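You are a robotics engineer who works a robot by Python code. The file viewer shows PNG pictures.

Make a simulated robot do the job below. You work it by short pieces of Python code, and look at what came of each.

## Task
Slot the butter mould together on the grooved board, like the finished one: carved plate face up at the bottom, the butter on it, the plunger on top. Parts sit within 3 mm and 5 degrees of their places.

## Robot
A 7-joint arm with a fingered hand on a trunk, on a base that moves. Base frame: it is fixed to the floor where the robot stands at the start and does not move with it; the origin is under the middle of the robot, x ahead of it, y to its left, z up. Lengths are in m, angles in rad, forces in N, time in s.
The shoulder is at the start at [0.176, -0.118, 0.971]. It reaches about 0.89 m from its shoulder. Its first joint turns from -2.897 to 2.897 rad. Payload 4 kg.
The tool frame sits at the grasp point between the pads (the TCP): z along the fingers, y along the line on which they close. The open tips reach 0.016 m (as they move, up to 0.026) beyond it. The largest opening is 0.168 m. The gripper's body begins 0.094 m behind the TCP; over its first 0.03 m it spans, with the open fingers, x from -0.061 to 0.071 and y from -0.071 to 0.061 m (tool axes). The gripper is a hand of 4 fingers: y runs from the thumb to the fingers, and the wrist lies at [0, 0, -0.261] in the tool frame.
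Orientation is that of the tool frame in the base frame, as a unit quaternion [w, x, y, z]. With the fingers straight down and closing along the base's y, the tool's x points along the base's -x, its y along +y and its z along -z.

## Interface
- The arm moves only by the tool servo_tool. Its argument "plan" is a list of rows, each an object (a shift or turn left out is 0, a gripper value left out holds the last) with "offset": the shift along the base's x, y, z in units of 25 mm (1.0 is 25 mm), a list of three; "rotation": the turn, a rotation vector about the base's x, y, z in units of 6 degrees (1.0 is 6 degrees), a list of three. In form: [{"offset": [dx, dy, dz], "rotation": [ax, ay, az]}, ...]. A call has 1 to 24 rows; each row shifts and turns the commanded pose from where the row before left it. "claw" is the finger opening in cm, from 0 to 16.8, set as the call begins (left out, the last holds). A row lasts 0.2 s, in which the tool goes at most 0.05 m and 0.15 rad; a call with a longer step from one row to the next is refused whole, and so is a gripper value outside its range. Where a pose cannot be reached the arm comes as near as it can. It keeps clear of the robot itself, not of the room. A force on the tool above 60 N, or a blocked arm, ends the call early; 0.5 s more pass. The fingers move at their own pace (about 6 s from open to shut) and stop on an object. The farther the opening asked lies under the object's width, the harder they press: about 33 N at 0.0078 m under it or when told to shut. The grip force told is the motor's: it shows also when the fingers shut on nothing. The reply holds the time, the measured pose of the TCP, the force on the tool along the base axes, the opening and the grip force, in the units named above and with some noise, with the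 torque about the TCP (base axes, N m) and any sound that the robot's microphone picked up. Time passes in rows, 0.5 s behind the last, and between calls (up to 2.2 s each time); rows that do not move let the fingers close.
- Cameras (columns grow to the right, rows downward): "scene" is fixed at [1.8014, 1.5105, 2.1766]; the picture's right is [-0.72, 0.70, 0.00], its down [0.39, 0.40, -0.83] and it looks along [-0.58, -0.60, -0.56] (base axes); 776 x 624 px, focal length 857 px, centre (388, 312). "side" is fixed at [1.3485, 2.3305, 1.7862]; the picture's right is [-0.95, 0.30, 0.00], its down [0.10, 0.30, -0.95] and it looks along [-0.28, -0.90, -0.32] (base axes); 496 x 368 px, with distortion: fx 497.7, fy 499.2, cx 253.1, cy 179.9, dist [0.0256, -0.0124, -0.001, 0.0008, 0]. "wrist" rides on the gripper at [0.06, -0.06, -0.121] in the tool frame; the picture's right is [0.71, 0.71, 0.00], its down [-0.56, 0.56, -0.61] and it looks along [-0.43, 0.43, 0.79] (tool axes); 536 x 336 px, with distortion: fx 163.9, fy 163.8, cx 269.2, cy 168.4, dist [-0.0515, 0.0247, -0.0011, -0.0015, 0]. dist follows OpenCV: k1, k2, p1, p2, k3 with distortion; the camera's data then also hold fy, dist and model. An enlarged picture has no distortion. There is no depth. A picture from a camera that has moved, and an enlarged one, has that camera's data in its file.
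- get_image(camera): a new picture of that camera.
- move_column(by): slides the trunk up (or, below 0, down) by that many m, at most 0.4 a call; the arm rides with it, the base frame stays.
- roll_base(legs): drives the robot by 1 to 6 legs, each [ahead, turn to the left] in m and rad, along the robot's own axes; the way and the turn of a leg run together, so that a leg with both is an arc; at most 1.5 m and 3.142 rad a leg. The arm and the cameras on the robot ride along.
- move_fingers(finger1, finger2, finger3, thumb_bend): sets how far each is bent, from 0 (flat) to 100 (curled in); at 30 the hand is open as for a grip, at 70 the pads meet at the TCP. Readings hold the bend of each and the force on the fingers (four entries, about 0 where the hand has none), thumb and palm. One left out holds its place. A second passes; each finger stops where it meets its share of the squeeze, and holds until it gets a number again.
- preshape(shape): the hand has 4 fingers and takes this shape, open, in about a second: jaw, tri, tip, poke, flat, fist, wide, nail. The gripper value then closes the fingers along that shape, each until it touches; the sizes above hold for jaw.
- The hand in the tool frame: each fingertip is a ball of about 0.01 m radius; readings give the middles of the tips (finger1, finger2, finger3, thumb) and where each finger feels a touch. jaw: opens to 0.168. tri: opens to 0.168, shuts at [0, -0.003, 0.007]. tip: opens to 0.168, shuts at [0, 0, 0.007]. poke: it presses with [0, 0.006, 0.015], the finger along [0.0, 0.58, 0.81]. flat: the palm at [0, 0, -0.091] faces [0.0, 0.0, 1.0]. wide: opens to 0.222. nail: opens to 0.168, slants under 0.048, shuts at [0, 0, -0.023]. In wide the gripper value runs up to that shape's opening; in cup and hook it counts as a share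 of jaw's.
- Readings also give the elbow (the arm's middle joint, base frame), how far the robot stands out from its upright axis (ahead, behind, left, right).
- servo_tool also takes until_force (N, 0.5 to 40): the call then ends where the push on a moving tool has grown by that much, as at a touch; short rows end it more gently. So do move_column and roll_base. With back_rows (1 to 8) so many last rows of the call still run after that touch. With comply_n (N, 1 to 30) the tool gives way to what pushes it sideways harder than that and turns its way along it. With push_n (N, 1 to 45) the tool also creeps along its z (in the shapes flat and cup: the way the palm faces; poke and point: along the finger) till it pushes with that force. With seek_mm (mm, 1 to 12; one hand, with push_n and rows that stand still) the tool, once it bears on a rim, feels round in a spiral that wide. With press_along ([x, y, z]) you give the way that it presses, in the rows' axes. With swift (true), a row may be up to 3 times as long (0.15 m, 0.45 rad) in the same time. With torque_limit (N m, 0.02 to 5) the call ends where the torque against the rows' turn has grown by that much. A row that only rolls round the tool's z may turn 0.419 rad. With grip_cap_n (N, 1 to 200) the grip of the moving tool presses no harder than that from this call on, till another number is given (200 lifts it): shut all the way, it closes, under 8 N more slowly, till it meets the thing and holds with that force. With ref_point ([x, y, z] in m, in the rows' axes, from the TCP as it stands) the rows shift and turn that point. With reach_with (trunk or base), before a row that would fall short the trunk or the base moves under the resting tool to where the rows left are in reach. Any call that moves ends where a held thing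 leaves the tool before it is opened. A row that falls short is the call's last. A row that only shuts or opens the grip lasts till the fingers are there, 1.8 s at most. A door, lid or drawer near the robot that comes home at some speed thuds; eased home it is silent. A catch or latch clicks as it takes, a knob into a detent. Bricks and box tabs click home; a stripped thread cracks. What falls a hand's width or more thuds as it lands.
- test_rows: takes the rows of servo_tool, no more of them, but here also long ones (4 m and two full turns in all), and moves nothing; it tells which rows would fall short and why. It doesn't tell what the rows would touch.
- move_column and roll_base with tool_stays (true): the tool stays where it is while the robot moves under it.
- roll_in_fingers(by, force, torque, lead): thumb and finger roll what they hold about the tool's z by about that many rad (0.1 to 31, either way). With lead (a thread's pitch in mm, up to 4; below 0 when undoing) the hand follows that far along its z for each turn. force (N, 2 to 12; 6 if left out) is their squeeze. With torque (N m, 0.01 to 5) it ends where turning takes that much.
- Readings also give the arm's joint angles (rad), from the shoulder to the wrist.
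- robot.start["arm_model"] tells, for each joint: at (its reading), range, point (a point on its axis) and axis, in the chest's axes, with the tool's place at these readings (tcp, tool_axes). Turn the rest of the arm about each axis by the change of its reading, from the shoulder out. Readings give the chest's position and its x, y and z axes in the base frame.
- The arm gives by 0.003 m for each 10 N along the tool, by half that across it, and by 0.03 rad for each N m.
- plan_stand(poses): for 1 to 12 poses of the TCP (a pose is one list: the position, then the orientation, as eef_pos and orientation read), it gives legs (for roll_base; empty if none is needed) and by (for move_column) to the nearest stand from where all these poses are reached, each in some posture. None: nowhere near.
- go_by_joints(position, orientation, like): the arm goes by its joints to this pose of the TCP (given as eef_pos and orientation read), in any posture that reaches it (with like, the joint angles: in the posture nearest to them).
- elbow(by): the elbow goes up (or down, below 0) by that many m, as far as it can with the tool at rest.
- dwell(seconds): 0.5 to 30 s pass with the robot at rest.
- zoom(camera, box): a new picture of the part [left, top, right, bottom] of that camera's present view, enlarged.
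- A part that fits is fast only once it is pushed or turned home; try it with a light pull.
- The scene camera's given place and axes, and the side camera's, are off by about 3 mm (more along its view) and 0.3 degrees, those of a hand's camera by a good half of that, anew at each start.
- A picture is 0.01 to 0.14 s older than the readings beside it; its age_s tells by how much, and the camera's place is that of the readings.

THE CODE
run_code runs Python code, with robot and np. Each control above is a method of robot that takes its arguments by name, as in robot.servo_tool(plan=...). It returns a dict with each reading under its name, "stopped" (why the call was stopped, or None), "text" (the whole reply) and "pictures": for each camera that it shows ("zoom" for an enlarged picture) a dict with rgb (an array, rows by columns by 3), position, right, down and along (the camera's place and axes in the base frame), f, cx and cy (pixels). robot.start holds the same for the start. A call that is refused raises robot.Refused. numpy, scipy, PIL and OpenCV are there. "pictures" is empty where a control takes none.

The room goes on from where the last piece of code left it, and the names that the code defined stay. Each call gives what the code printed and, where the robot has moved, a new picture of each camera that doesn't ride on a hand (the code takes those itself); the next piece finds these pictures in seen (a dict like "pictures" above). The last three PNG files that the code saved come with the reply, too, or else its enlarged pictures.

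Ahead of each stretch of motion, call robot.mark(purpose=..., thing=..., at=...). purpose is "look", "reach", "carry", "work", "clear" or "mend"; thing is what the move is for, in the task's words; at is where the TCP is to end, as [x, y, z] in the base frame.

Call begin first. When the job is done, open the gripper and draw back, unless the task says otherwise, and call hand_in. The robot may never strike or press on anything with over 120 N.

Request:
begin()

```text
The code runs in /workdir/runs/start0.
time_s: 0.0
eef_pos: [0.3955, 0.0202, 1.145]
orientation: [0.0, 0.0, 1.0, 0.0]
force: [0.6, 0.8, -0.6]
torque: [-0.02, 0.0, 0.0]
grip_width: 0.1677
grasp_force: 0.1
shape: jaw
bend: [30.0, 30.0, 30.0, 30.0]
finger forces: [0.0, 0.0, 0.0, 0.0, 0.0, 0.0]
fingertips: [[0.0939, -0.0001, 0.0064], [0.0004, 0.0925, 0.0073], [-0.0928, 0.0, 0.0062], [0.0008, -0.0925, 0.0073]]
joint angles: [0.794, -1.356, -0.194, 1.566, 0.0, 1.77, -1.009]
elbow: [0.1644, -0.1286, 1.3148]
trunk travel left (down, up): [-0.535, 0.055]
robot x, y, heading: [0.0002, -0.0007, 0.001]
stands out: [0.5, 0.255, 0.267, 0.267]
chest position: [0.0003, -0.0002, 1.0515]
chest axes: [[1.0, 0.0, 0.0], [0.0, 1.0, 0.0], [0.0, 0.0, 1.0]]
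at 0 s; pictures: scene, side
```

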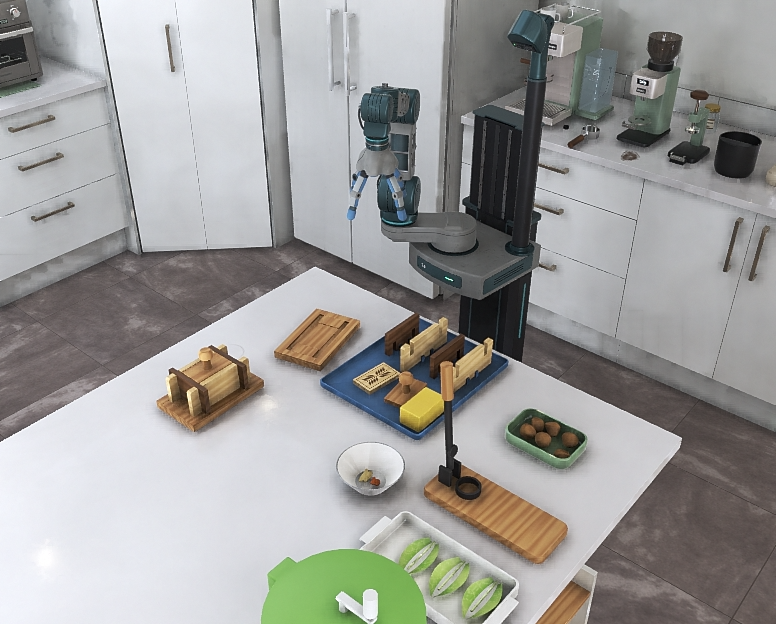

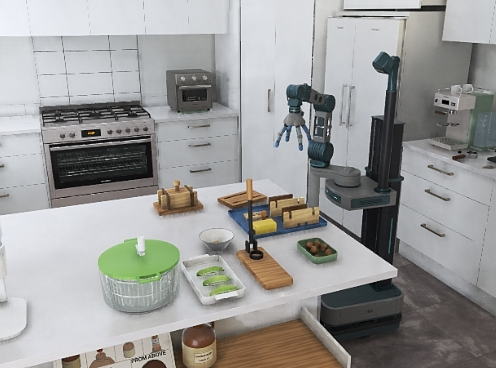

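```python
from PIL import Image
print(robot.start.keys())
print(robot.start['arm_model'])
for k,v in robot.start['pictures'].items():
    print(k,{a:b for a,b in v.items() if a!='rgb'})
Z={}
def zoom(name,cam,box):
    r=robot.zoom(camera=cam,box=box)
    p=r['pictures']['zoom']
    Z[name]=p
    Image.fromarray(p['rgb']).save(name+'.png')
    print(name,p['rgb'].shape,{a:b for a,b in p.items() if a!='rgb'})
    return p
zoom('fin','scene',[145,325,275,440])
zoom('board','scene',[260,290,380,385])
zoom('tray','scene',[310,290,520,450])
```

```text
dict_keys(['stopped', 'text', 'time_s', 'eef_pos', 'orientation', 'force', 'torque', 'grip_width', 'grasp_force', 'shape', 'bend', 'finger forces', 'fingertips', 'joint angles', 'elbow', 'trunk travel left (down, up)', 'robot x, y, heading', 'stands out', 'chest position', 'chest axes', 'pictures', 'arm_model'])
{'at': [0.79412, -1.35542, -0.19338, 1.56469, -0.00087, 1.77046, -1.00863], 'range': [[-2.86234, 2.86234], [-2.35619, 2.35619], [-1.46608, 2.05949], [0.03491, 2.56563], [-1.46608, 1.46608], [-2.00713, 2.00713], [-3.00197, 3.00197]], 'point': [[0.06, 0.0, -0.1597], [0.1764, -0.1184, -0.0797], [0.1764, -0.1184, 0.0001], [0.1635, -0.1265, 0.2644], [0.333, -0.0199, 0.3415], [0.3951, 0.0192, 0.3564], [0.3951, 0.0192, 0.2864]], 'axis': [[0.0, 0.0, -1.0], [0.0, 0.0, -1.0], [-0.5324, 0.8465, 0.0], [-0.5324, 0.8465, 0.0], [0.1678, 0.1055, -0.9802], [-0.5331, 0.8461, -0.0002], [0.0, -0.0002, -1.0]], 'slides': [False, False, False, False, False, False, False], 'tcp': [0.3951, 0.0192, 0.0956], 'tool_axes': [[-1.0, 0.0, 0.0], [0.0, 1.0, -0.0002], [0.0, -0.0002, -1.0]]}
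scene {'position': array([1.8014, 1.5105, 2.1766]), 'right': array([-0.7176,  0.6965,  0.    ]), 'down': array([ 0.3874,  0.3991, -0.8311]), 'along': array([-0.5788, -0.5964, -0.5562]), 'f': 857.2, 'cx': 388.0, 'cy': 312.0, 'age_s': 0.026}
wrist {'position': array([ 0.3357, -0.0409,  1.2676]), 'right': array([-7.062e-01,  7.080e-01, -7.000e-04]), 'down': array([0.558 , 0.5573, 0.6149]), 'along': array([ 0.4357,  0.4339, -0.7886]), 'f': 163.9, 'cx': 269.2, 'cy': 168.4, 'fy': 163.8, 'dist': array([-0.0515,  0.0247, -0.0011, -0.0015,  0.    ]), 'model': 'radial', 'age_s': 0.03}
side {'position': array([1.3485, 2.3305, 1.7862]), 'right': array([-0.9547,  0.2975,  0.    ]), 'down': array([ 0.095 ,  0.305 , -0.9476]), 'along': array([-0.2819, -0.9047, -0.3194]), 'f': 497.7, 'cx': 253.1, 'cy': 179.9, 'fy': 499.2, 'dist': array([ 0.0256, -0.0124, -0.001 ,  0.0008,  0.    ]), 'model': 'radial', 'age_s': 0.04}
fin (624, 776, 3) {'position': array([1.8014, 1.5105, 2.1766]), 'right': array([-0.7176,  0.6965,  0.    ]), 'down': array([ 0.3874,  0.3991, -0.8311]), 'along': array([-0.5788, -0.5964, -0.5562]), 'f': 4651.3, 'cx': 1353.8, 'cy': -70.5, 'age_s': 0.026}
board (624, 776, 3) {'position': array([1.8014, 1.5105, 2.1766]), 'right': array([-0.7176,  0.6965,  0.    ]), 'down': array([ 0.3874,  0.3991, -0.8311]), 'along': array([-0.5788, -0.5964, -0.5562]), 'f': 5543.3, 'cx': 827.7, 'cy': 147.1, 'age_s': 0.026}
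tray (624, 776, 3) {'position': array([1.8014, 1.5105, 2.1766]), 'right': array([-0.7176,  0.6965,  0.    ]), 'down': array([ 0.3874,  0.3991, -0.8311]), 'along': array([-0.5788, -0.5964, -0.5562]), 'f': 3167.6, 'cx': 288.2, 'cy': 97.7, 'age_s': 0.026}
at 0 s; pictures: fin.png, board.png, tray.png
```

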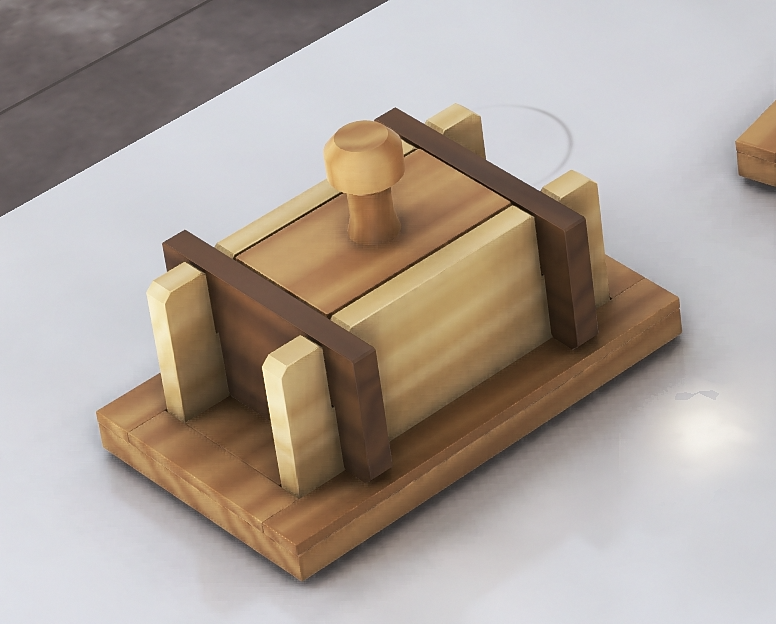

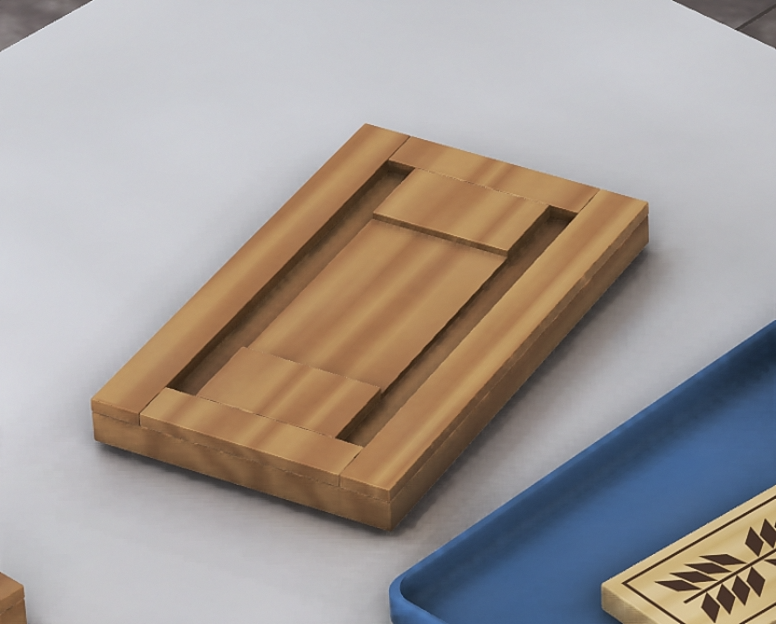

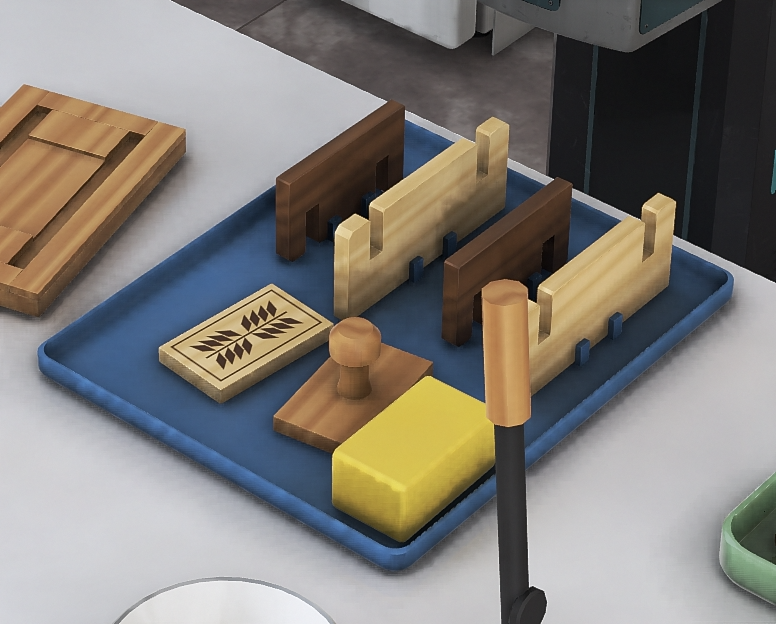

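```python
zoom('s_tray','side',[220,175,335,250])
zoom('s_board','side',[145,165,275,235])
r=robot.get_image(camera='wrist');p=r['pictures']['wrist'];Z['w0']=p
Image.fromarray(p['rgb']).resize((1072,672),Image.LANCZOS).save('w0.png')
```

```text
s_tray (369, 496, 3) {'position': array([1.3485, 2.3305, 1.7862]), 'right': array([-0.9547,  0.2975,  0.    ]), 'down': array([ 0.095 ,  0.305 , -0.9476]), 'along': array([-0.2819, -0.9047, -0.3194]), 'f': 2148.4, 'cx': 142.9, 'cy': 43.9, 'age_s': 0.04}
s_board (369, 496, 3) {'position': array([1.3485, 2.3305, 1.7862]), 'right': array([-0.9547,  0.2975,  0.    ]), 'down': array([ 0.095 ,  0.305 , -0.9476]), 'along': array([-0.2819, -0.9047, -0.3194]), 'f': 1900.0, 'cx': 412.2, 'cy': 107.8, 'age_s': 0.04}
at 0 s; pictures: s_tray.png, s_board.png, w0.png
```

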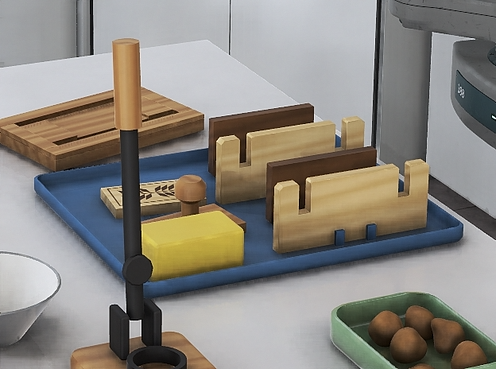

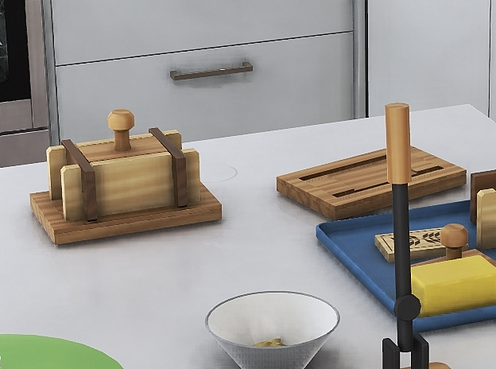

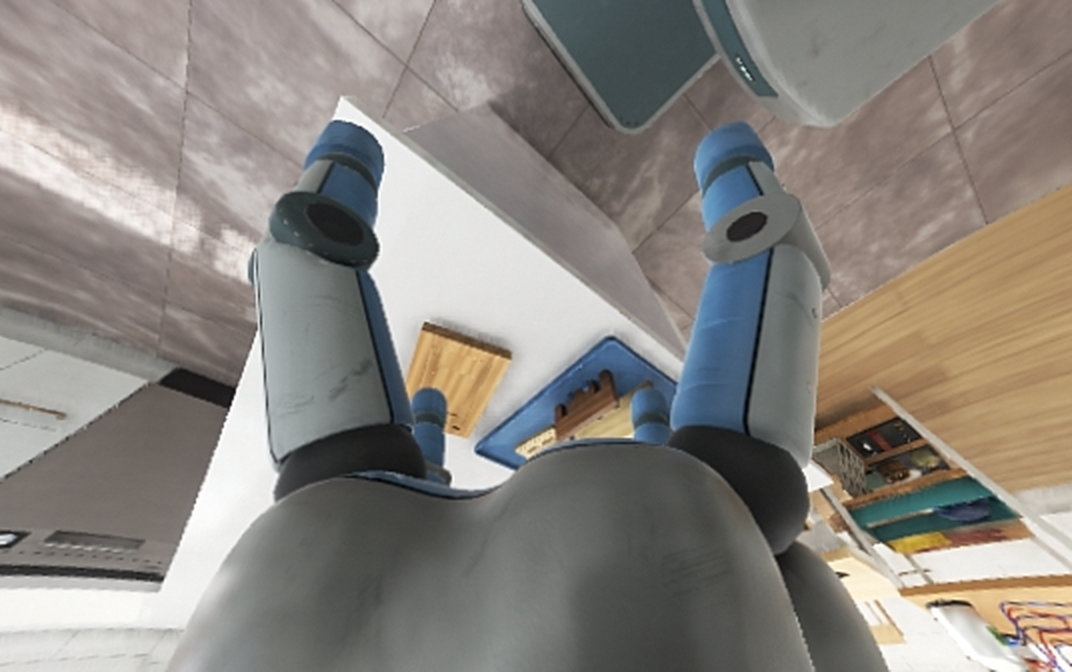

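```python
def zoom(name,cam,box,scale=1,quiet=True):
    r=robot.zoom(camera=cam,box=box)
    p=r['pictures']['zoom']
    Z[name]=p
    im=Image.fromarray(p['rgb'])
    if scale!=1: im=im.resize((int(im.width*scale),int(im.height*scale)),Image.LANCZOS)
    im.save(name+'.png')
    print(name,p['rgb'].shape,p['f'],p['cx'],p['cy'])
    return p
zoom('w0_board','wrist',[180,155,290,224],2)
zoom('w0_tray','wrist',[230,160,350,235],2)
zoom('hand0','scene',[320,130,450,234])
```

```text
w0_board (332, 536, 3) 775.4 432.6 63.7
w0_tray (332, 536, 3) 710.8 174.7 36.6
hand0 (624, 776, 3) 5116.9 405.9 1088.0
at 0 s; pictures: w0_board.png, w0_tray.png, hand0.png
```

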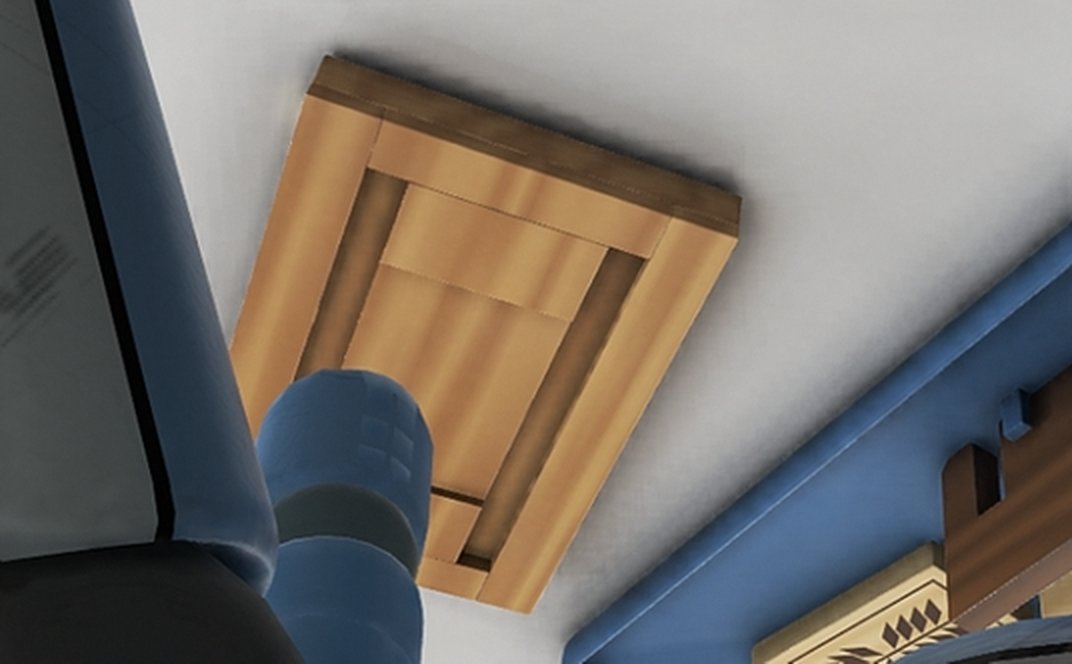

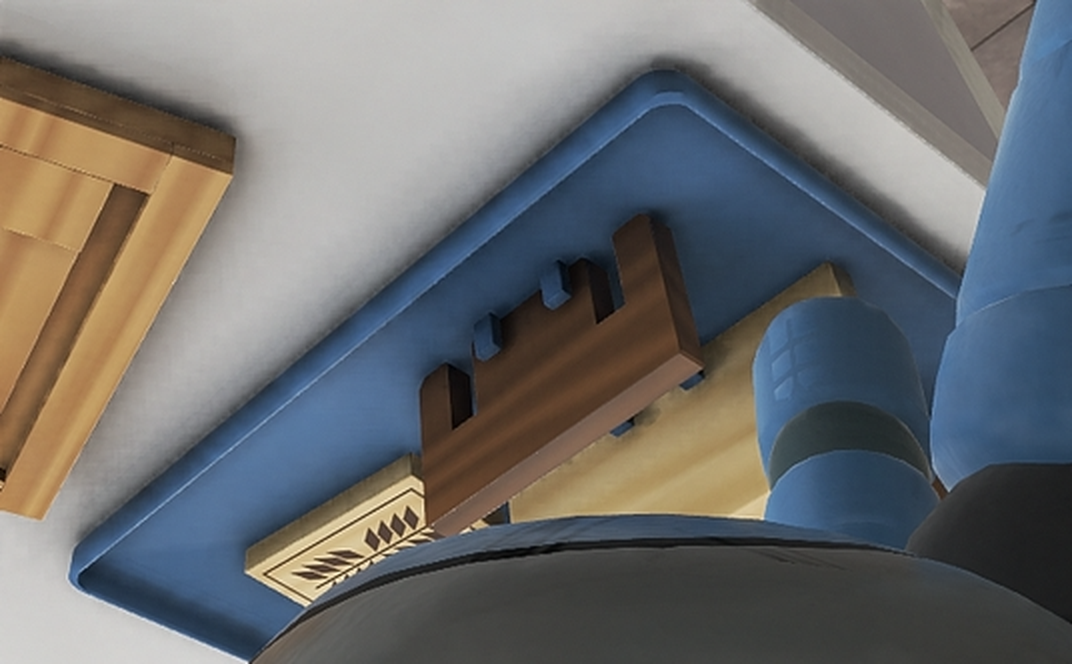

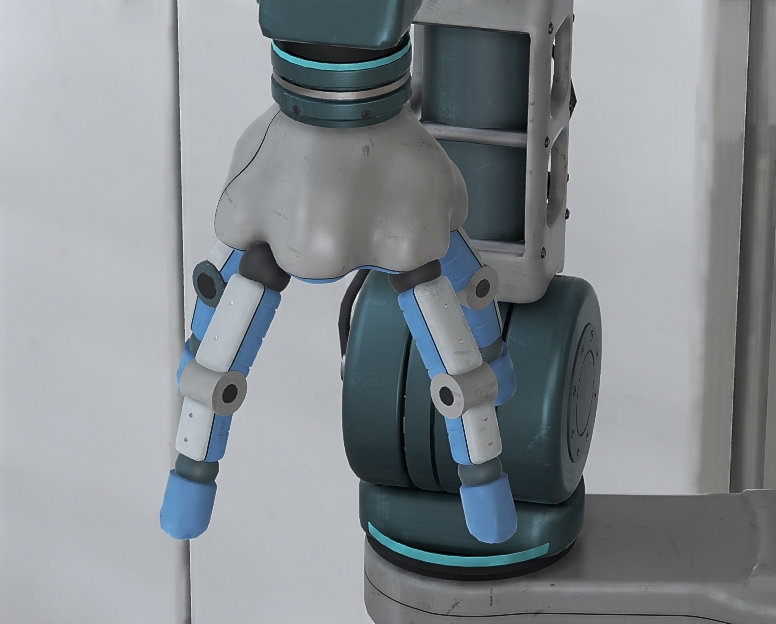

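```python
from scipy.spatial.transform import Rotation as Rot
from scipy.optimize import least_squares
import cv2
np.set_printoptions(precision=4,suppress=True,linewidth=160)
def ray(p,uv,s=1):
    u,v=uv[0]/s,uv[1]/s
    d=p['along']+p['right']*(u-p['cx'])/p['f']+p['down']*(v-p['cy'])/p.get('fy',p['f'])
    return np.array(p['position']),d/np.linalg.norm(d)
def onz(p,uv,z,s=1):
    o,d=ray(p,uv,s); return o+d*(z-o[2])/d[2]
def tri(*obs):
    A=np.zeros((3,3));b=np.zeros(3);R=[]
    for ob in obs:
        o,d=ray(*ob);M=np.eye(3)-np.outer(d,d);A+=M;b+=M@o;R.append((o,M))
    X=np.linalg.solve(A,b)
    return X,[round(float(np.linalg.norm(M@(X-o)))*1000,1) for o,M in R]
def proj(p,X,s=1):
    X=np.atleast_2d(X)-p['position']
    z=X@p['along']
    return np.c_[p['cx']+p['f']*(X@p['right'])/z,p['cy']+p.get('fy',p['f'])*(X@p['down'])/z]*s
print(tri((Z['board'],(365,123)),(Z['w0_board'],(307,94),2)))
print(tri((Z['board'],(648,203)),(Z['w0_board'],(738,237),2)))
print(tri((Z['board'],(389,491)),(Z['w0_board'],(530,613),2)))
print(tri((Z['board'],(648,203)),(Z['s_board'],(466,170))))
print(tri((Z['board'],(389,491)),(Z['s_board'],(334,206))))
print(tri((Z['board'],(91,400)),(Z['s_board'],(276,178))))
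def q2R(q): return Rot.from_quat([q[1],q[2],q[3],q[0]]).as_matrix()
s=robot.start
tips=np.array(s['eef_pos'])+np.array(s['fingertips'])@q2R(s['orientation']).T
print(tips,proj(Z['hand0'],tips))
zoom('hand0s','side',[260,100,343,162],2)
print(proj(Z['hand0s'],tips,2))
zoom('walls1','scene',[375,300,465,380],1.5)
zoom('walls2','scene',[415,325,505,400],1.5)
```

```text
(array([0.6244, 0.0289, 0.9277]), [1.5, 1.5])
(array([0.5799, 0.149 , 0.9265]), [0.2, 0.2])
(array([0.7754, 0.2205, 0.9249]), [0.9, 0.9])
(array([0.5959, 0.162 , 0.9336]), [6.4, 6.4])
(array([0.791 , 0.2337, 0.9336]), [6.3, 6.3])
(array([0.834 , 0.1105, 0.9312]), [7.1, 7.1])
[[ 0.3016  0.0201  1.1386]
 [ 0.3951  0.1127  1.1377]
 [ 0.4883  0.0202  1.1388]
 [ 0.3947 -0.0723  1.1377]] [[489.6209 401.5377]
 [487.7381 537.9404]
 [185.89   534.1256]
 [202.2499 401.908 ]]
hand0s (369, 496, 3) 2970.4 -40.7 474.8
[[633.9469 513.0973]
 [517.9013 584.6725]
 [231.8963 545.1456]
 [357.4864 481.1498]]
walls1 (624, 776, 3) 6686.3 138.4 93.6
walls2 (624, 776, 3) 7132.0 -211.0 -108.2
at 0 s; pictures: hand0s.png, walls1.png, walls2.png
```

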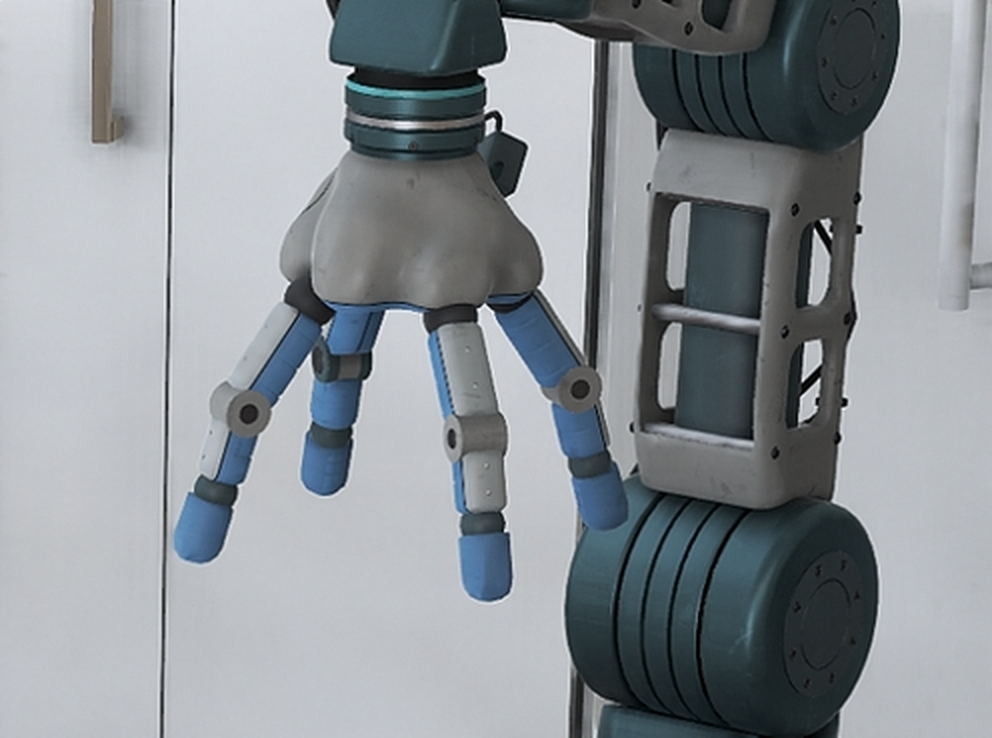

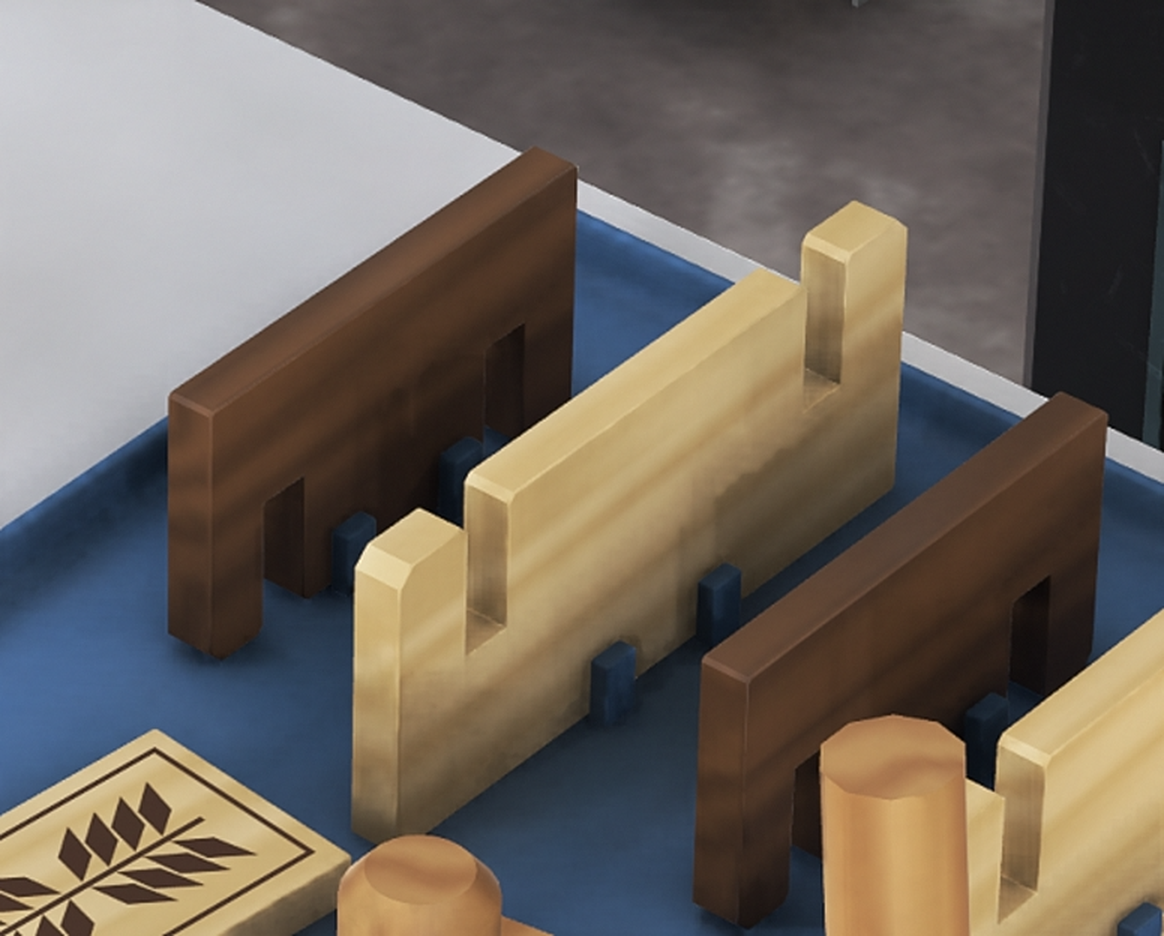

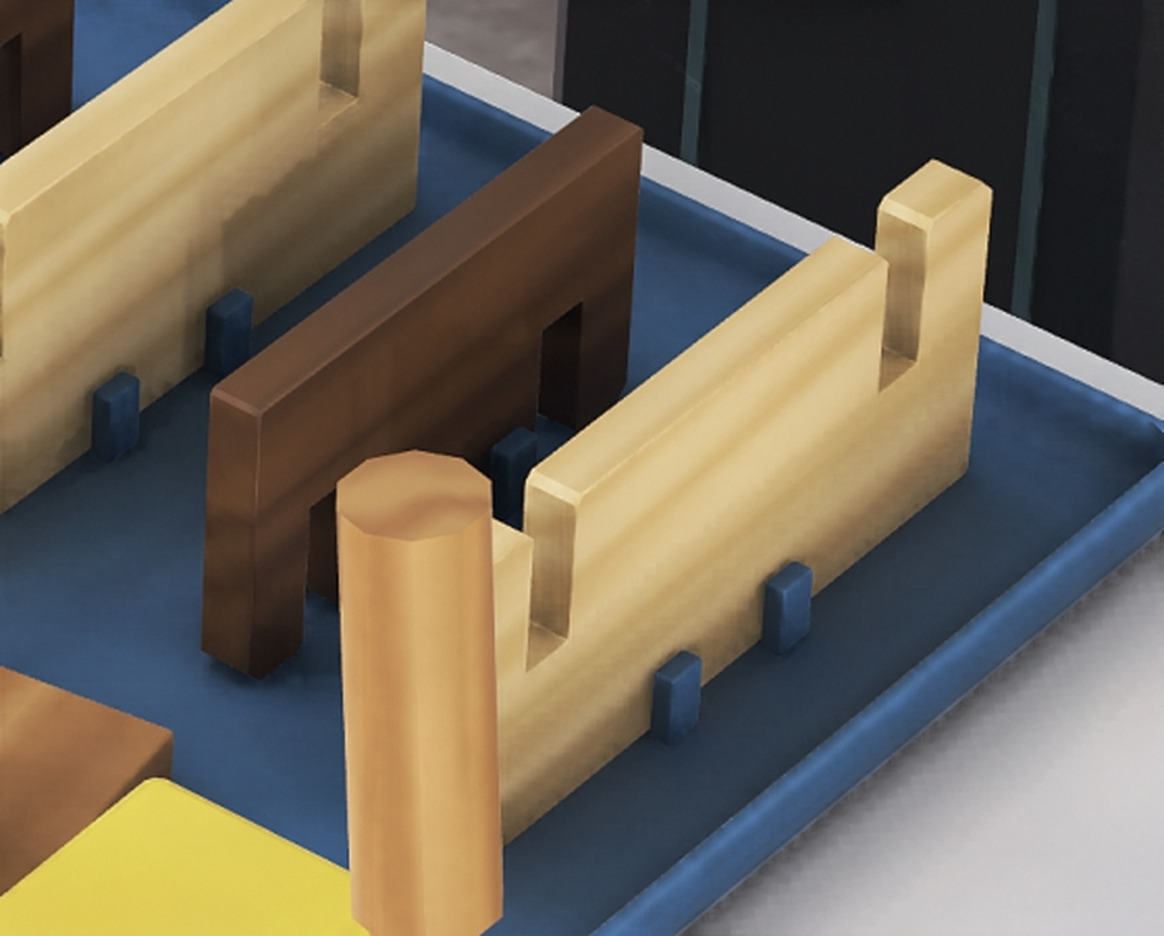

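```python
zoom('plate','scene',[345,350,435,415],1.5)
zoom('butter','scene',[375,365,465,437],1.5)
zoom('fin2','scene',[150,338,270,434],1.5)
for i in range(6):
    r=robot.get_image(camera='wrist');p=r['pictures']['wrist']
    print(r.get('eef_pos'),r.get('orientation'),p['position'],p['along'],r.get('time_s'))
print(r.keys(),r['text'])
```

```text
plate (624, 776, 3) 7391.1 370.8 -295.9
butter (624, 776, 3) 7391.1 112.1 -455.4
fin2 (624, 776, 3) 5543.3 1539.1 -166.5
None None [ 0.3357 -0.0409  1.2676] [ 0.4357  0.4339 -0.7886] None
None None [ 0.3357 -0.0409  1.2676] [ 0.4357  0.4339 -0.7886] None
None None [ 0.3357 -0.0409  1.2676] [ 0.4357  0.4339 -0.7886] None
None None [ 0.3357 -0.0409  1.2676] [ 0.4357  0.4339 -0.7886] None
None None [ 0.3357 -0.0409  1.2676] [ 0.4357  0.4339 -0.7886] None
None None [ 0.3357 -0.0409  1.2676] [ 0.4357  0.4339 -0.7886] None
dict_keys(['stopped', 'text', 'taken', 'pictures']) taken
at 0 s; pictures: plate.png, butter.png, fin2.png
```

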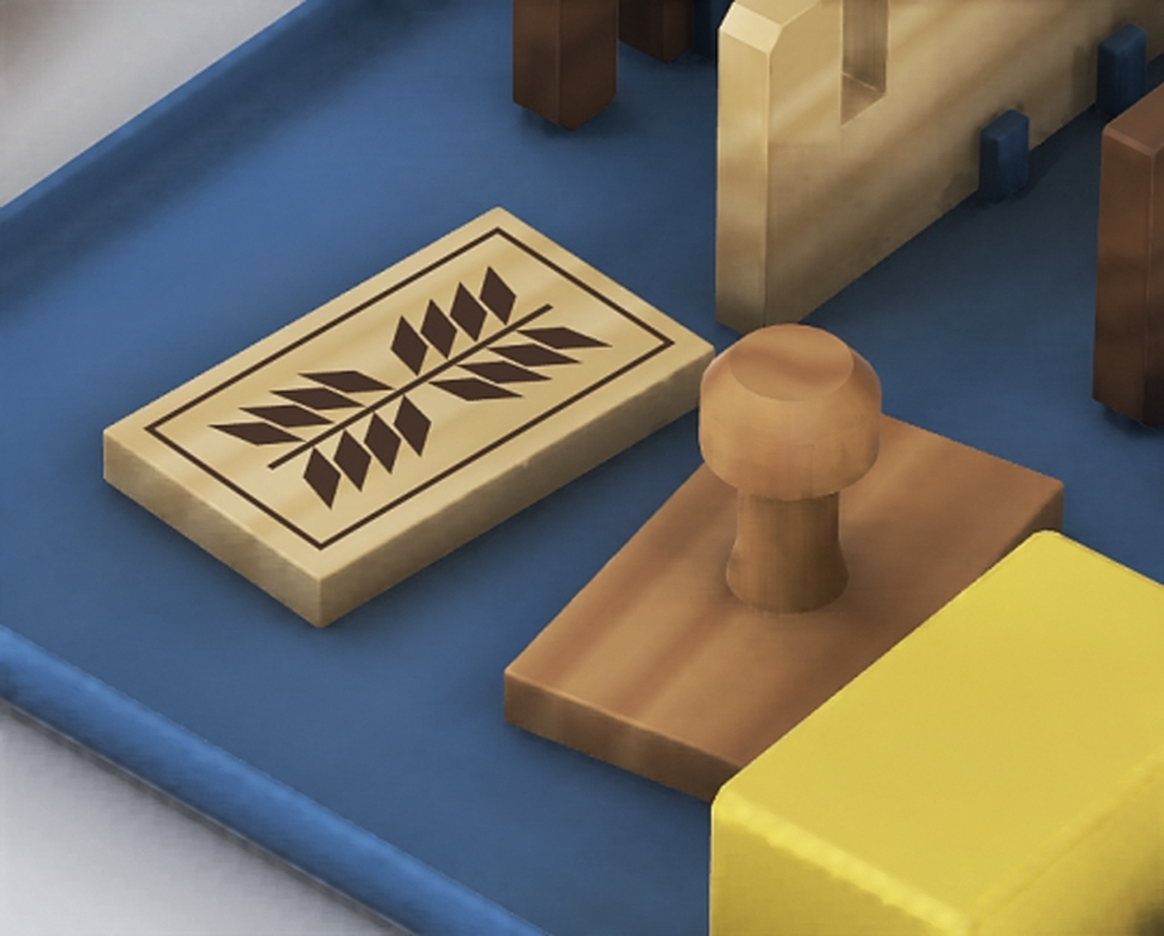

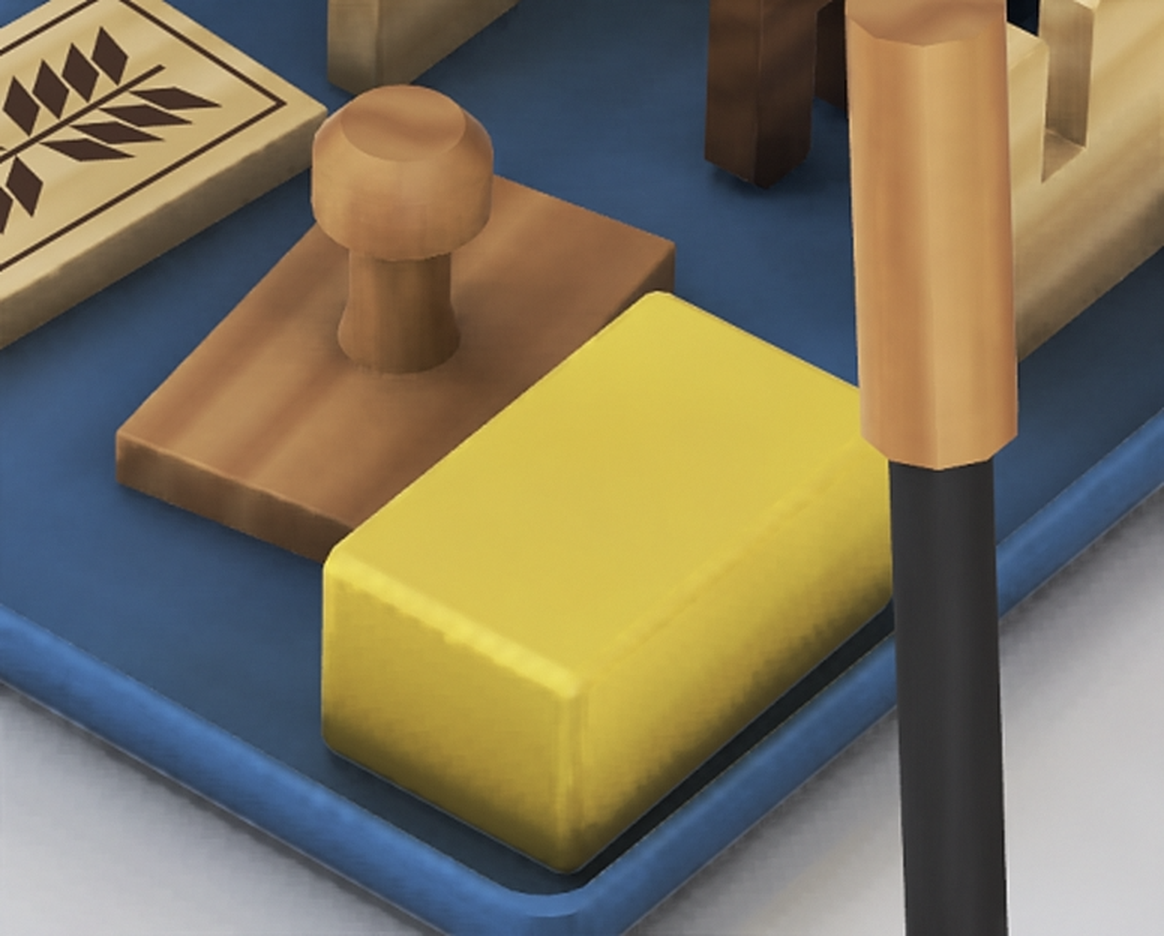

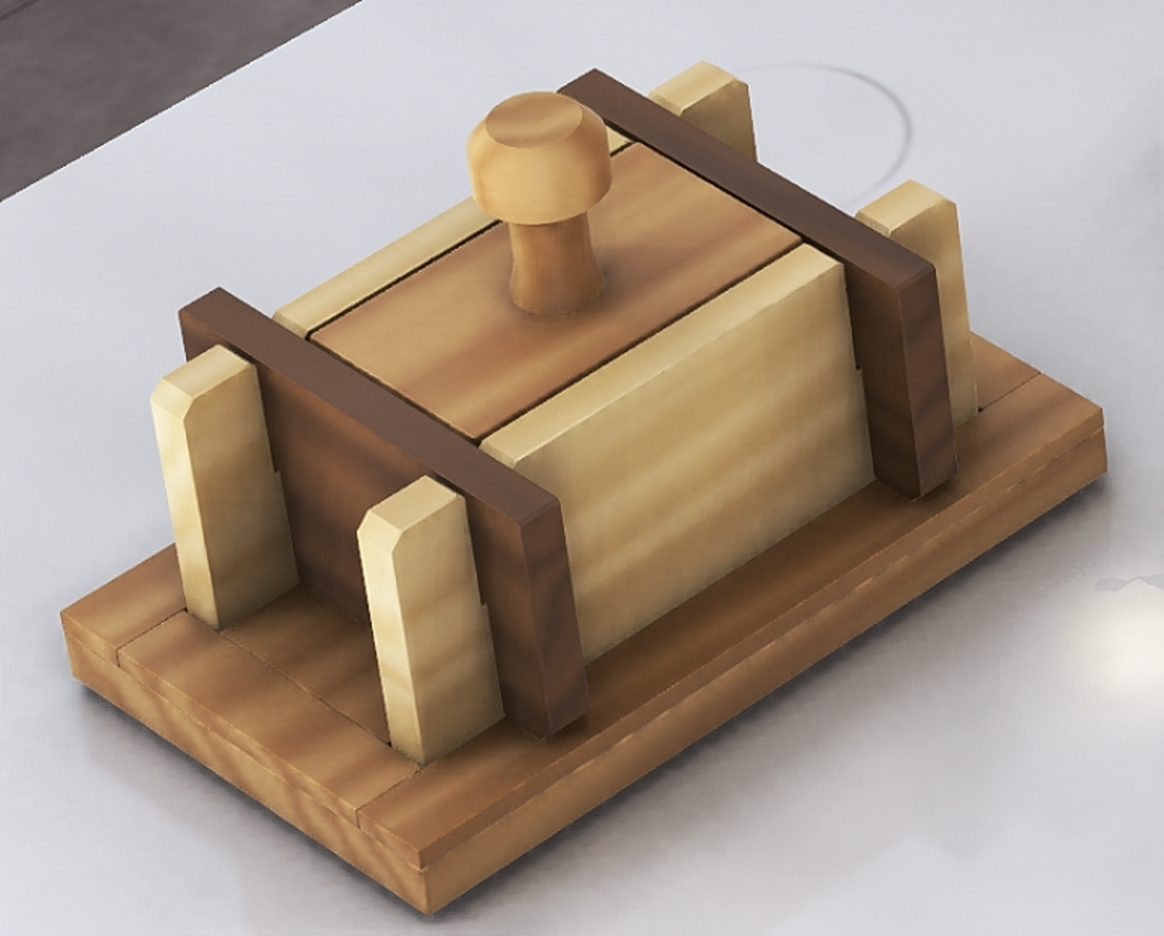

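```python
P0=dict(zt=0.905,bx=0.70,by=0.125,ba=0.35,bL=0.104,bW=0.064,bH=0.02,go=0.043,gi=0.029,gl=0.085,rl=0.05,
 fx=1.0,fy=0.1,fa=0.0,zf=0.91,
 L1x=0.55,L1y=0.37,L1a=0,L2x=0.55,L2y=0.5,L2a=0,LL=0.084,LT=0.006,LH=0.065,Ls0=0.049,Ls1=0.062,Lsz=0.035,
 D1x=0.55,D1y=0.3,D1a=0,D2x=0.55,D2y=0.43,D2a=0,DL=0.062,DT=0.006,DH=0.06,Ds0=0.029,Ds1=0.043,Dsz=0.03,
 Px=0.7,Py=0.3,Pa=0,PL=0.048,PW=0.028,PH=0.012,Pi=0.005,
 Kx=0.7,Ky=0.4,Ka=0.3,KL=0.048,KW=0.028,KH=0.012,KT=0.055,
 Bx=0.72,By=0.5,Ba=0.1,BL=0.046,BW=0.027,BH=0.04,wy=0.036,wx=0.056,fKz=0.06,fDz=0.0,gd=0.006,rd=0.003)
for c in ('scene','side','wrist'):
    for k in range(6): P0[c+str(k)]=0.
def camof(name):
    p=Z[name]
    if abs(p['position'][0]-1.8014)<1e-3: return 'scene'
    if abs(p['position'][0]-1.3485)<1e-3: return 'side'
    return 'wrist'
def cor(name,P):
    p=Z[name];c=camof(name)
    M=np.c_[p['right'],p['down'],p['along']]
    U,_,V=np.linalg.svd(M);M=U@V
    d=np.array([P[c+str(k)] for k in range(6)])
    pos=p['position']+M@d[:3];M=M@Rot.from_rotvec(d[3:]).as_matrix()
    return dict(position=pos,right=M[:,0],down=M[:,1],along=M[:,2],f=p['f'],cx=p['cx'],cy=p['cy'],rgb=p['rgb'])
def W(P,o,loc):
    z=P['zt'] if o in 'bf' else P['zf']
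    a=P[o+'a'];c,s=np.cos(a),np.sin(a)
    return np.array([P[o+'x']+c*loc[0]-s*loc[1],P[o+'y']+s*loc[0]+c*loc[1],z+loc[2]])
OBS=[]
def add(img,s,o,lst,sig=1.0):
    for e,uv in lst: OBS.append((img,s,o,compile('('+e+')','','eval'),np.array(uv,float),sig,e))
add('board',1,'b',[('-bL,-bW,bH',(365,123)),('-bL,bW,bH',(648,203)),('bL,bW,bH',(389,491)),('bL,-bW,bH',(91,400)),('-bL,bW,0',(649,243)),('bL,bW,0',(390,531)),('bL,-bW,0',(94,440)),
('-bL,-go,bH',(410,136)),('-bL,go,bH',(600,189)),('bL,-go,bH',(139,413)),('bL,go,bH',(340,476)),('-gl,-go,bH',(388,160)),('-gl,-gi,bH',(415,168)),('-gl,gi,bH',(549,205)),('-gl,go,bH',(578,213)),('gl,-go,bH',(165,387)),('gl,-gi,bH',(196,396)),('gl,gi,bH',(334,437)),('gl,go,bH',(363,446)),
('-rl,-gi,bH',(372,212)),('-rl,gi,bH',(508,251)),('rl,-gi,bH',(244,346)),('rl,gi,bH',(381,387)),('-rl,gi,bH-rd',(508,257)),('-rl,-gi,bH-rd',(372,218)),('bL,bW,bH-gd',(389,503)),('bL,-go,bH-gd',(140,425))])
add('w0_board',2,'b',[('-bL,-bW,bH',(307,94)),('-bL,bW,bH',(738,237)),('bL,bW,bH',(530,613)),('-bL,-bW,0',(327,55)),('-bL,bW,0',(741,198)),('-gl,-go,bH',(367,167)),('-gl,-gi,bH',(408,181)),('-gl,gi,bH',(609,247)),('-gl,go,bH',(647,259)),('gl,gi,bH',(458,564)),('gl,go,bH',(489,571)),('-rl,-gi,bH',(379,263)),('-rl,gi,bH',(572,322)),('rl,gi,bH',(484,507))])
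add('s_board',1,'b',[('-bL,bW,bH',(466,170)),('bL,bW,bH',(334,206)),('bL,-bW,bH',(276,178)),('bL,bW,0',(334,221))],1.5)
add('s_board',1,'f',[('-bL,bW,bH',(222,204)),('bL,bW,bH',(55,229)),('bL,-bW,bH',(30,194)),('bL,bW,0',(56,245))],1.5)
add('fin2',1.5,'f',[('-bL,bW,bH',(1102,408)),('bL,bW,bH',(420,851)),('bL,-bW,bH',(60,612)),('bL,bW,0',(427,916)),('-bL,bW,0',(1107,470)),('bL,-bW,0',(72,675)),
('wx+DT,DL,bH+DH+fDz',(521,526)),('wx-DT,DL,bH+DH+fDz',(560,500)),('wx+DT,-DL,bH+DH+fDz',(178,310)),('wx-DT,-DL,bH+DH+fDz',(219,286)),('-wx+DT,DL,bH+DH+fDz',(899,288)),('-wx-DT,DL,bH+DH+fDz',(934,265)),('-wx-DT,-DL,bH+DH+fDz',(595,67)),
('LL,wy+LT,bH',(422,766)),('LL,wy-LT,bH',(391,746)),('LL,-wy+LT,bH',(219,631)),('LL,-wy-LT,bH',(188,611)),('-LL,wy+LT,bH',(977,413)),
('KL,KW,bH+fKz',(476,439)),('KL,-KW,bH+fKz',(310,335)),('-KL,KW,bH+fKz',(802,238)),('-KL,-KW,bH+fKz',(637,142)),('0,0,bH+fKz-KH+KT',(534,119)),
('LL-0.004,wy+LT,bH-gd+LH',(403,529)),('LL-0.004,-wy-LT,bH-gd+LH',(162,378)),('-LL+0.004,wy-LT,bH-gd+LH',(911,179)),('-LL+0.004,-wy-LT,bH-gd+LH',(702,60))])
add('walls1',1.5,'D1',[('DL,-DT,DH',(168,395)),('DL,DT,DH',(212,415)),('-DL,-DT,DH',(536,146)),('-DL,DT,DH',(578,166)),('Ds1,DT,Dsz',(262,505)),('Ds0,DT,Dsz',(304,476)),('-Ds0,DT,Dsz',(485,350)),('-Ds1,DT,Dsz',(525,323))])
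add('w0_tray',2,'D1',[('-DL,-DT,DH',(681,350)),('-DL,DT,DH',(704,367)),('DL,-DT,DH',(428,527)),('Ds0,-DT,Dsz',(473,416)),('Ds1,-DT,Dsz',(451,431)),('-Ds0,-DT,Dsz',(597,324)),('-Ds1,-DT,Dsz',(625,305))])
add('walls1',1.5,'D2',[('DL,-DT,DH',(702,659)),('DL,DT,DH',(749,682)),('-DL,-DT,DH',(1061,391)),('-DL,DT,DH',(1108,413)),('-Ds1,DT,Dsz',(1050,575)),('-Ds0,DT,Dsz',(1012,603))])
add('walls1',1.5,'L1',[('LL,-LT,0',(352,830)),('-LL,LT,0',(893,487)),('LL-0.004,-LT,LH',(370,542)),('LL-0.004,LT,LH',(413,563)),('-LL+0.004,-LT,LH',(855,200)),('LL,LT,LH-0.004',(401,589)),('LL,-LT,LH-0.004',(355,567)),('-LL,LT,LH-0.004',(907,228)),('Ls0,LT,Lsz',(506,626)),('Ls1,LT,Lsz',(467,654)),('-Ls1,LT,Lsz',(840,384)),('-Ls0,LT,Lsz',(804,411))])
add('walls2',1.5,'L2',[('-LL,LT,0',(967,470)),('-LL+0.004,-LT,LH',(934,158)),('-LL,LT,LH-0.004',(993,190)),('Ls0,LT,Lsz',(568,638)),('Ls1,LT,Lsz',(527,671)),('-Ls1,LT,Lsz',(917,361)),('-Ls0,LT,Lsz',(879,391))])
add('s_tray',1,'L2',[('LL,LT,0',(279,254)),('-LL,LT,0',(426,229)),('LL,LT,LH-0.004',(281,189)),('-LL,LT,LH-0.004',(430,166))],1.5)
add('plate',1.5,'P',[('PL,-PW,PH',(103,431)),('PL,PW,PH',(321,579)),('-PL,PW,PH',(715,349)),('-PL,-PW,PH',(499,206)),('PL,-PW,0',(104,479)),('PL,PW,0',(321,628)),('PL-Pi,-PW+Pi,PH',(148,429)),('PL-Pi,PW-Pi,PH',(321,546)),('-PL+Pi,PW-Pi,PH',(671,343)),('-PL+Pi,-PW+Pi,PH',(497,230))])
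add('w0_tray',2,'P',[('PL,-PW,PH',(246,571)),('PL,-PW,0',(247,548)),('-PL,-PW,0',(411,452))],1.5)
add('plate',1.5,'K',[('KL,-KW,KH',(504,672)),('KL,-KW,0',(505,721)),('-KL,KW,KH',(1063,483)),('0,0,KT',(795,363))])
add('butter',1.5,'B',[('BL,-BW,BH',(322,553)),('BL,BW,BH',(575,688)),('-BL,-BW,BH',(657,286)),('BL,-BW,0',(321,748)),('BL,BW,0',(568,880))],3)
HAND=[('hand0',1,tips[1],(491,519)),('hand0',1,tips[2],(185,515)),('hand0s',2,tips[1],(486,577)),('hand0s',2,tips[2],(198,539)),('hand0s',2,tips[0],(603,506)),('hand0s',2,tips[3],(324,471))]
def resid(P,verbose=False):
    C={};R=[]
    for img,s,o,e,uv,sig,t in OBS:
        if img not in C:C[img]=cor(img,P)
        d=(proj(C[img],W(P,o,eval(e,{},P)))[0]-uv/s)/sig;R+=list(d)
        if verbose and np.abs(d).max()>2:print(img,o,t,d)
    for img,s,X,uv in HAND:
        d=(proj(cor(img,P),X)[0]-np.array(uv)/s)/5;R+=list(d)
        if verbose:print(img,d*5)
    for c,sp,sr in (('scene',.003,.005),('side',.003,.005),('wrist',.0018,.003)):
        R+=[P[c+str(k)]/(sp if k<3 else sr) for k in range(6)]
    return np.array(R)
keys=list(P0)
sol=least_squares(lambda x:resid(dict(zip(keys,x))),[P0[k] for k in keys],x_scale=0.01)
sol=least_squares(lambda x:resid(dict(zip(keys,x))),sol.x,x_scale=0.01,loss='soft_l1')
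P=dict(zip(keys,sol.x));resid(P,True)
sd=np.sqrt(np.diag(np.linalg.pinv(sol.jac.T@sol.jac)))
print('; '.join(f'{k}={P[k]*1000:.1f}±{e*1000:.1f}' for k,e in zip(keys,sd)))
```

```text
plate P -PL,PW,PH [ 0.3278 -2.2543]
plate P PL-Pi,PW-Pi,PH [0.5862 2.0902]
hand0 [-1.2233  0.0904]
hand0 [ 2.4381 -1.7465]
hand0s [0.8007 0.9088]
hand0s [ 2.0461 -0.1064]
hand0s [0.3133 0.7716]
hand0s [1.8398 2.0438]
zt=901.5±1.5; bx=704.1±1.3; by=129.7±1.6; ba=355.2±1.9; bL=104.8±0.2; bW=64.6±0.2; bH=19.2±0.2; go=43.3±0.2; gi=30.5±0.2; gl=85.6±0.3; rl=50.2±0.3; fx=1023.2±1.5; fy=125.9±1.8; fa=107.3±2.2; zf=903.3±1.6; L1x=556.2±1.5; L1y=357.4±1.8; L1a=100.1±2.4; L2x=542.3±1.6; L2y=491.4±1.8; L2a=100.7±2.7; LL=84.9±0.2; LT=5.7±0.1; LH=71.9±0.3; Ls0=50.2±0.2; Ls1=62.9±0.2; Lsz=39.0±0.3; D1x=564.2±1.4; D1y=288.3±1.6; D1a=99.3±3.3; D2x=550.0±1.4; D2y=427.4±1.6; D2a=102.5±3.3; DL=60.7±0.2; DT=5.8±0.1; DH=65.8±0.6; Ds0=30.5±0.3; Ds1=43.8±0.3; Dsz=33.8±0.6; Px=706.0±1.5; Py=346.1±1.7; Pa=-9.0±4.2; PL=49.3±0.2; PW=29.2±0.2; PH=11.6±0.4; Pi=5.8±0.2; Kx=694.3±1.5; Ky=431.9±1.8; Ka=263.1±6.4; KL=49.0±0.2; KW=29.4±0.2; KH=11.3±0.5; KT=59.7±0.5; Bx=723.1±1.8; By=512.6±1.9; Ba=118.7±12.0; BL=46.9±0.7; BW=26.9±0.5; BH=43.3±1.0; wy=36.8±0.2; wx=56.6±0.2; fKz=66.5±0.3; fDz=0.4±0.7; gd=5.4±0.3; rd=2.6±0.4; scene0=-0.9±2.8; scene1=0.7±2.1; scene2=3.0±3.8; scene3=-3.3±1.0; scene4=0.8±1.3; scene5=-6.6±1.4; side0=0.3±2.9; side1=0.1±2.8; side2=-1.9±3.4; side3=-1.2±1.3; side4=5.0±1.3; side5=-1.6±2.1; wrist0=1.1±1.5; wrist1=-0.0±1.7; wrist2=-0.6±1.3; wrist3=-0.2±2.2; wrist4=1.4±2.6; wrist5=-0.6±2.2
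at 0 s; pictures: none, as the robot has not moved
```

```python
Z['sc0']=robot.start['pictures']['scene'];Z['sd0']=robot.start['pictures']['side']
c=cor('sc0',P)
for uv in [(316,267),(682,438),(540,620),(0,440)]: print('table',onz(c,uv,P['zt']))
print('lever top',tri((cor('tray',P),(505,291)),(cor('s_tray',P),(125,41))))
print('lever pivot',tri((cor('tray',P),(525,605)),(cor('s_tray',P),(136,267))))
for uv in [(40,355),(395,560),(733,280)]: print('tray',onz(cor('tray',P),uv,P['zt']+0.015))
def R2q(R):
    q=Rot.from_matrix(R).as_quat();return [q[3],q[0],q[1],q[2]]
RD=np.diag([-1.,1,-1])
def Ryaw(a): return Rot.from_rotvec([0,0,a]).as_matrix()@RD
def pose(x,y,z,a): return [float(v) for v in [x,y,z]+R2q(Ryaw(a))]
h=np.pi/2
poses=[pose(.706,.346,.926,0),pose(.706,.346,1.03,0),pose(.704,.13,.94,.355),pose(.556,.357,1.06,.1),pose(.542,.491,1.06,.1),pose(.717,.095,1.04,.355),pose(.723,.513,.945,.12+h),pose(.723,.513,1.05,.12+h),pose(.757,.149,1.07,.355),pose(.757,.149,.98,.355),pose(.564,.288,.97,.1+h),pose(.694,.432,1.06,.26)]
print(robot.plan_stand(poses=poses)['text'])
zoom('sbase','side',[270,150,480,368],2)
zoom('scbase','scene',[340,150,620,400],1.3)
zoom('wbase','wrist',[150,0,480,200],2)
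```

```text
table [ 0.4735 -0.155   0.9015]
table [0.3597 0.9519 0.9015]
table [0.9565 1.024  0.9015]
table [ 1.4386 -0.0669  0.9015]
lever top (array([0.8387, 0.6762, 1.2033]), [0.6, 0.6])
lever pivot (array([0.8355, 0.6995, 1.003 ]), [1.0, 1.0])
tray [0.8162 0.2721 0.9165]
tray [0.7898 0.5611 0.9165]
tray [0.4364 0.5249 0.9165]
legs: [[0.0, 1.19], [0.4039, 0.0], [0.0, -1.19]]
by: 0.0
sbase (369, 496, 3) 846.3 65.1 50.6
scbase (624, 776, 3) 2139.6 158.4 404.4
wbase (332, 536, 3) 260.9 193.4 277.2
at 0 s; pictures: scene, side, sbase.png, scbase.png, wbase.png
```

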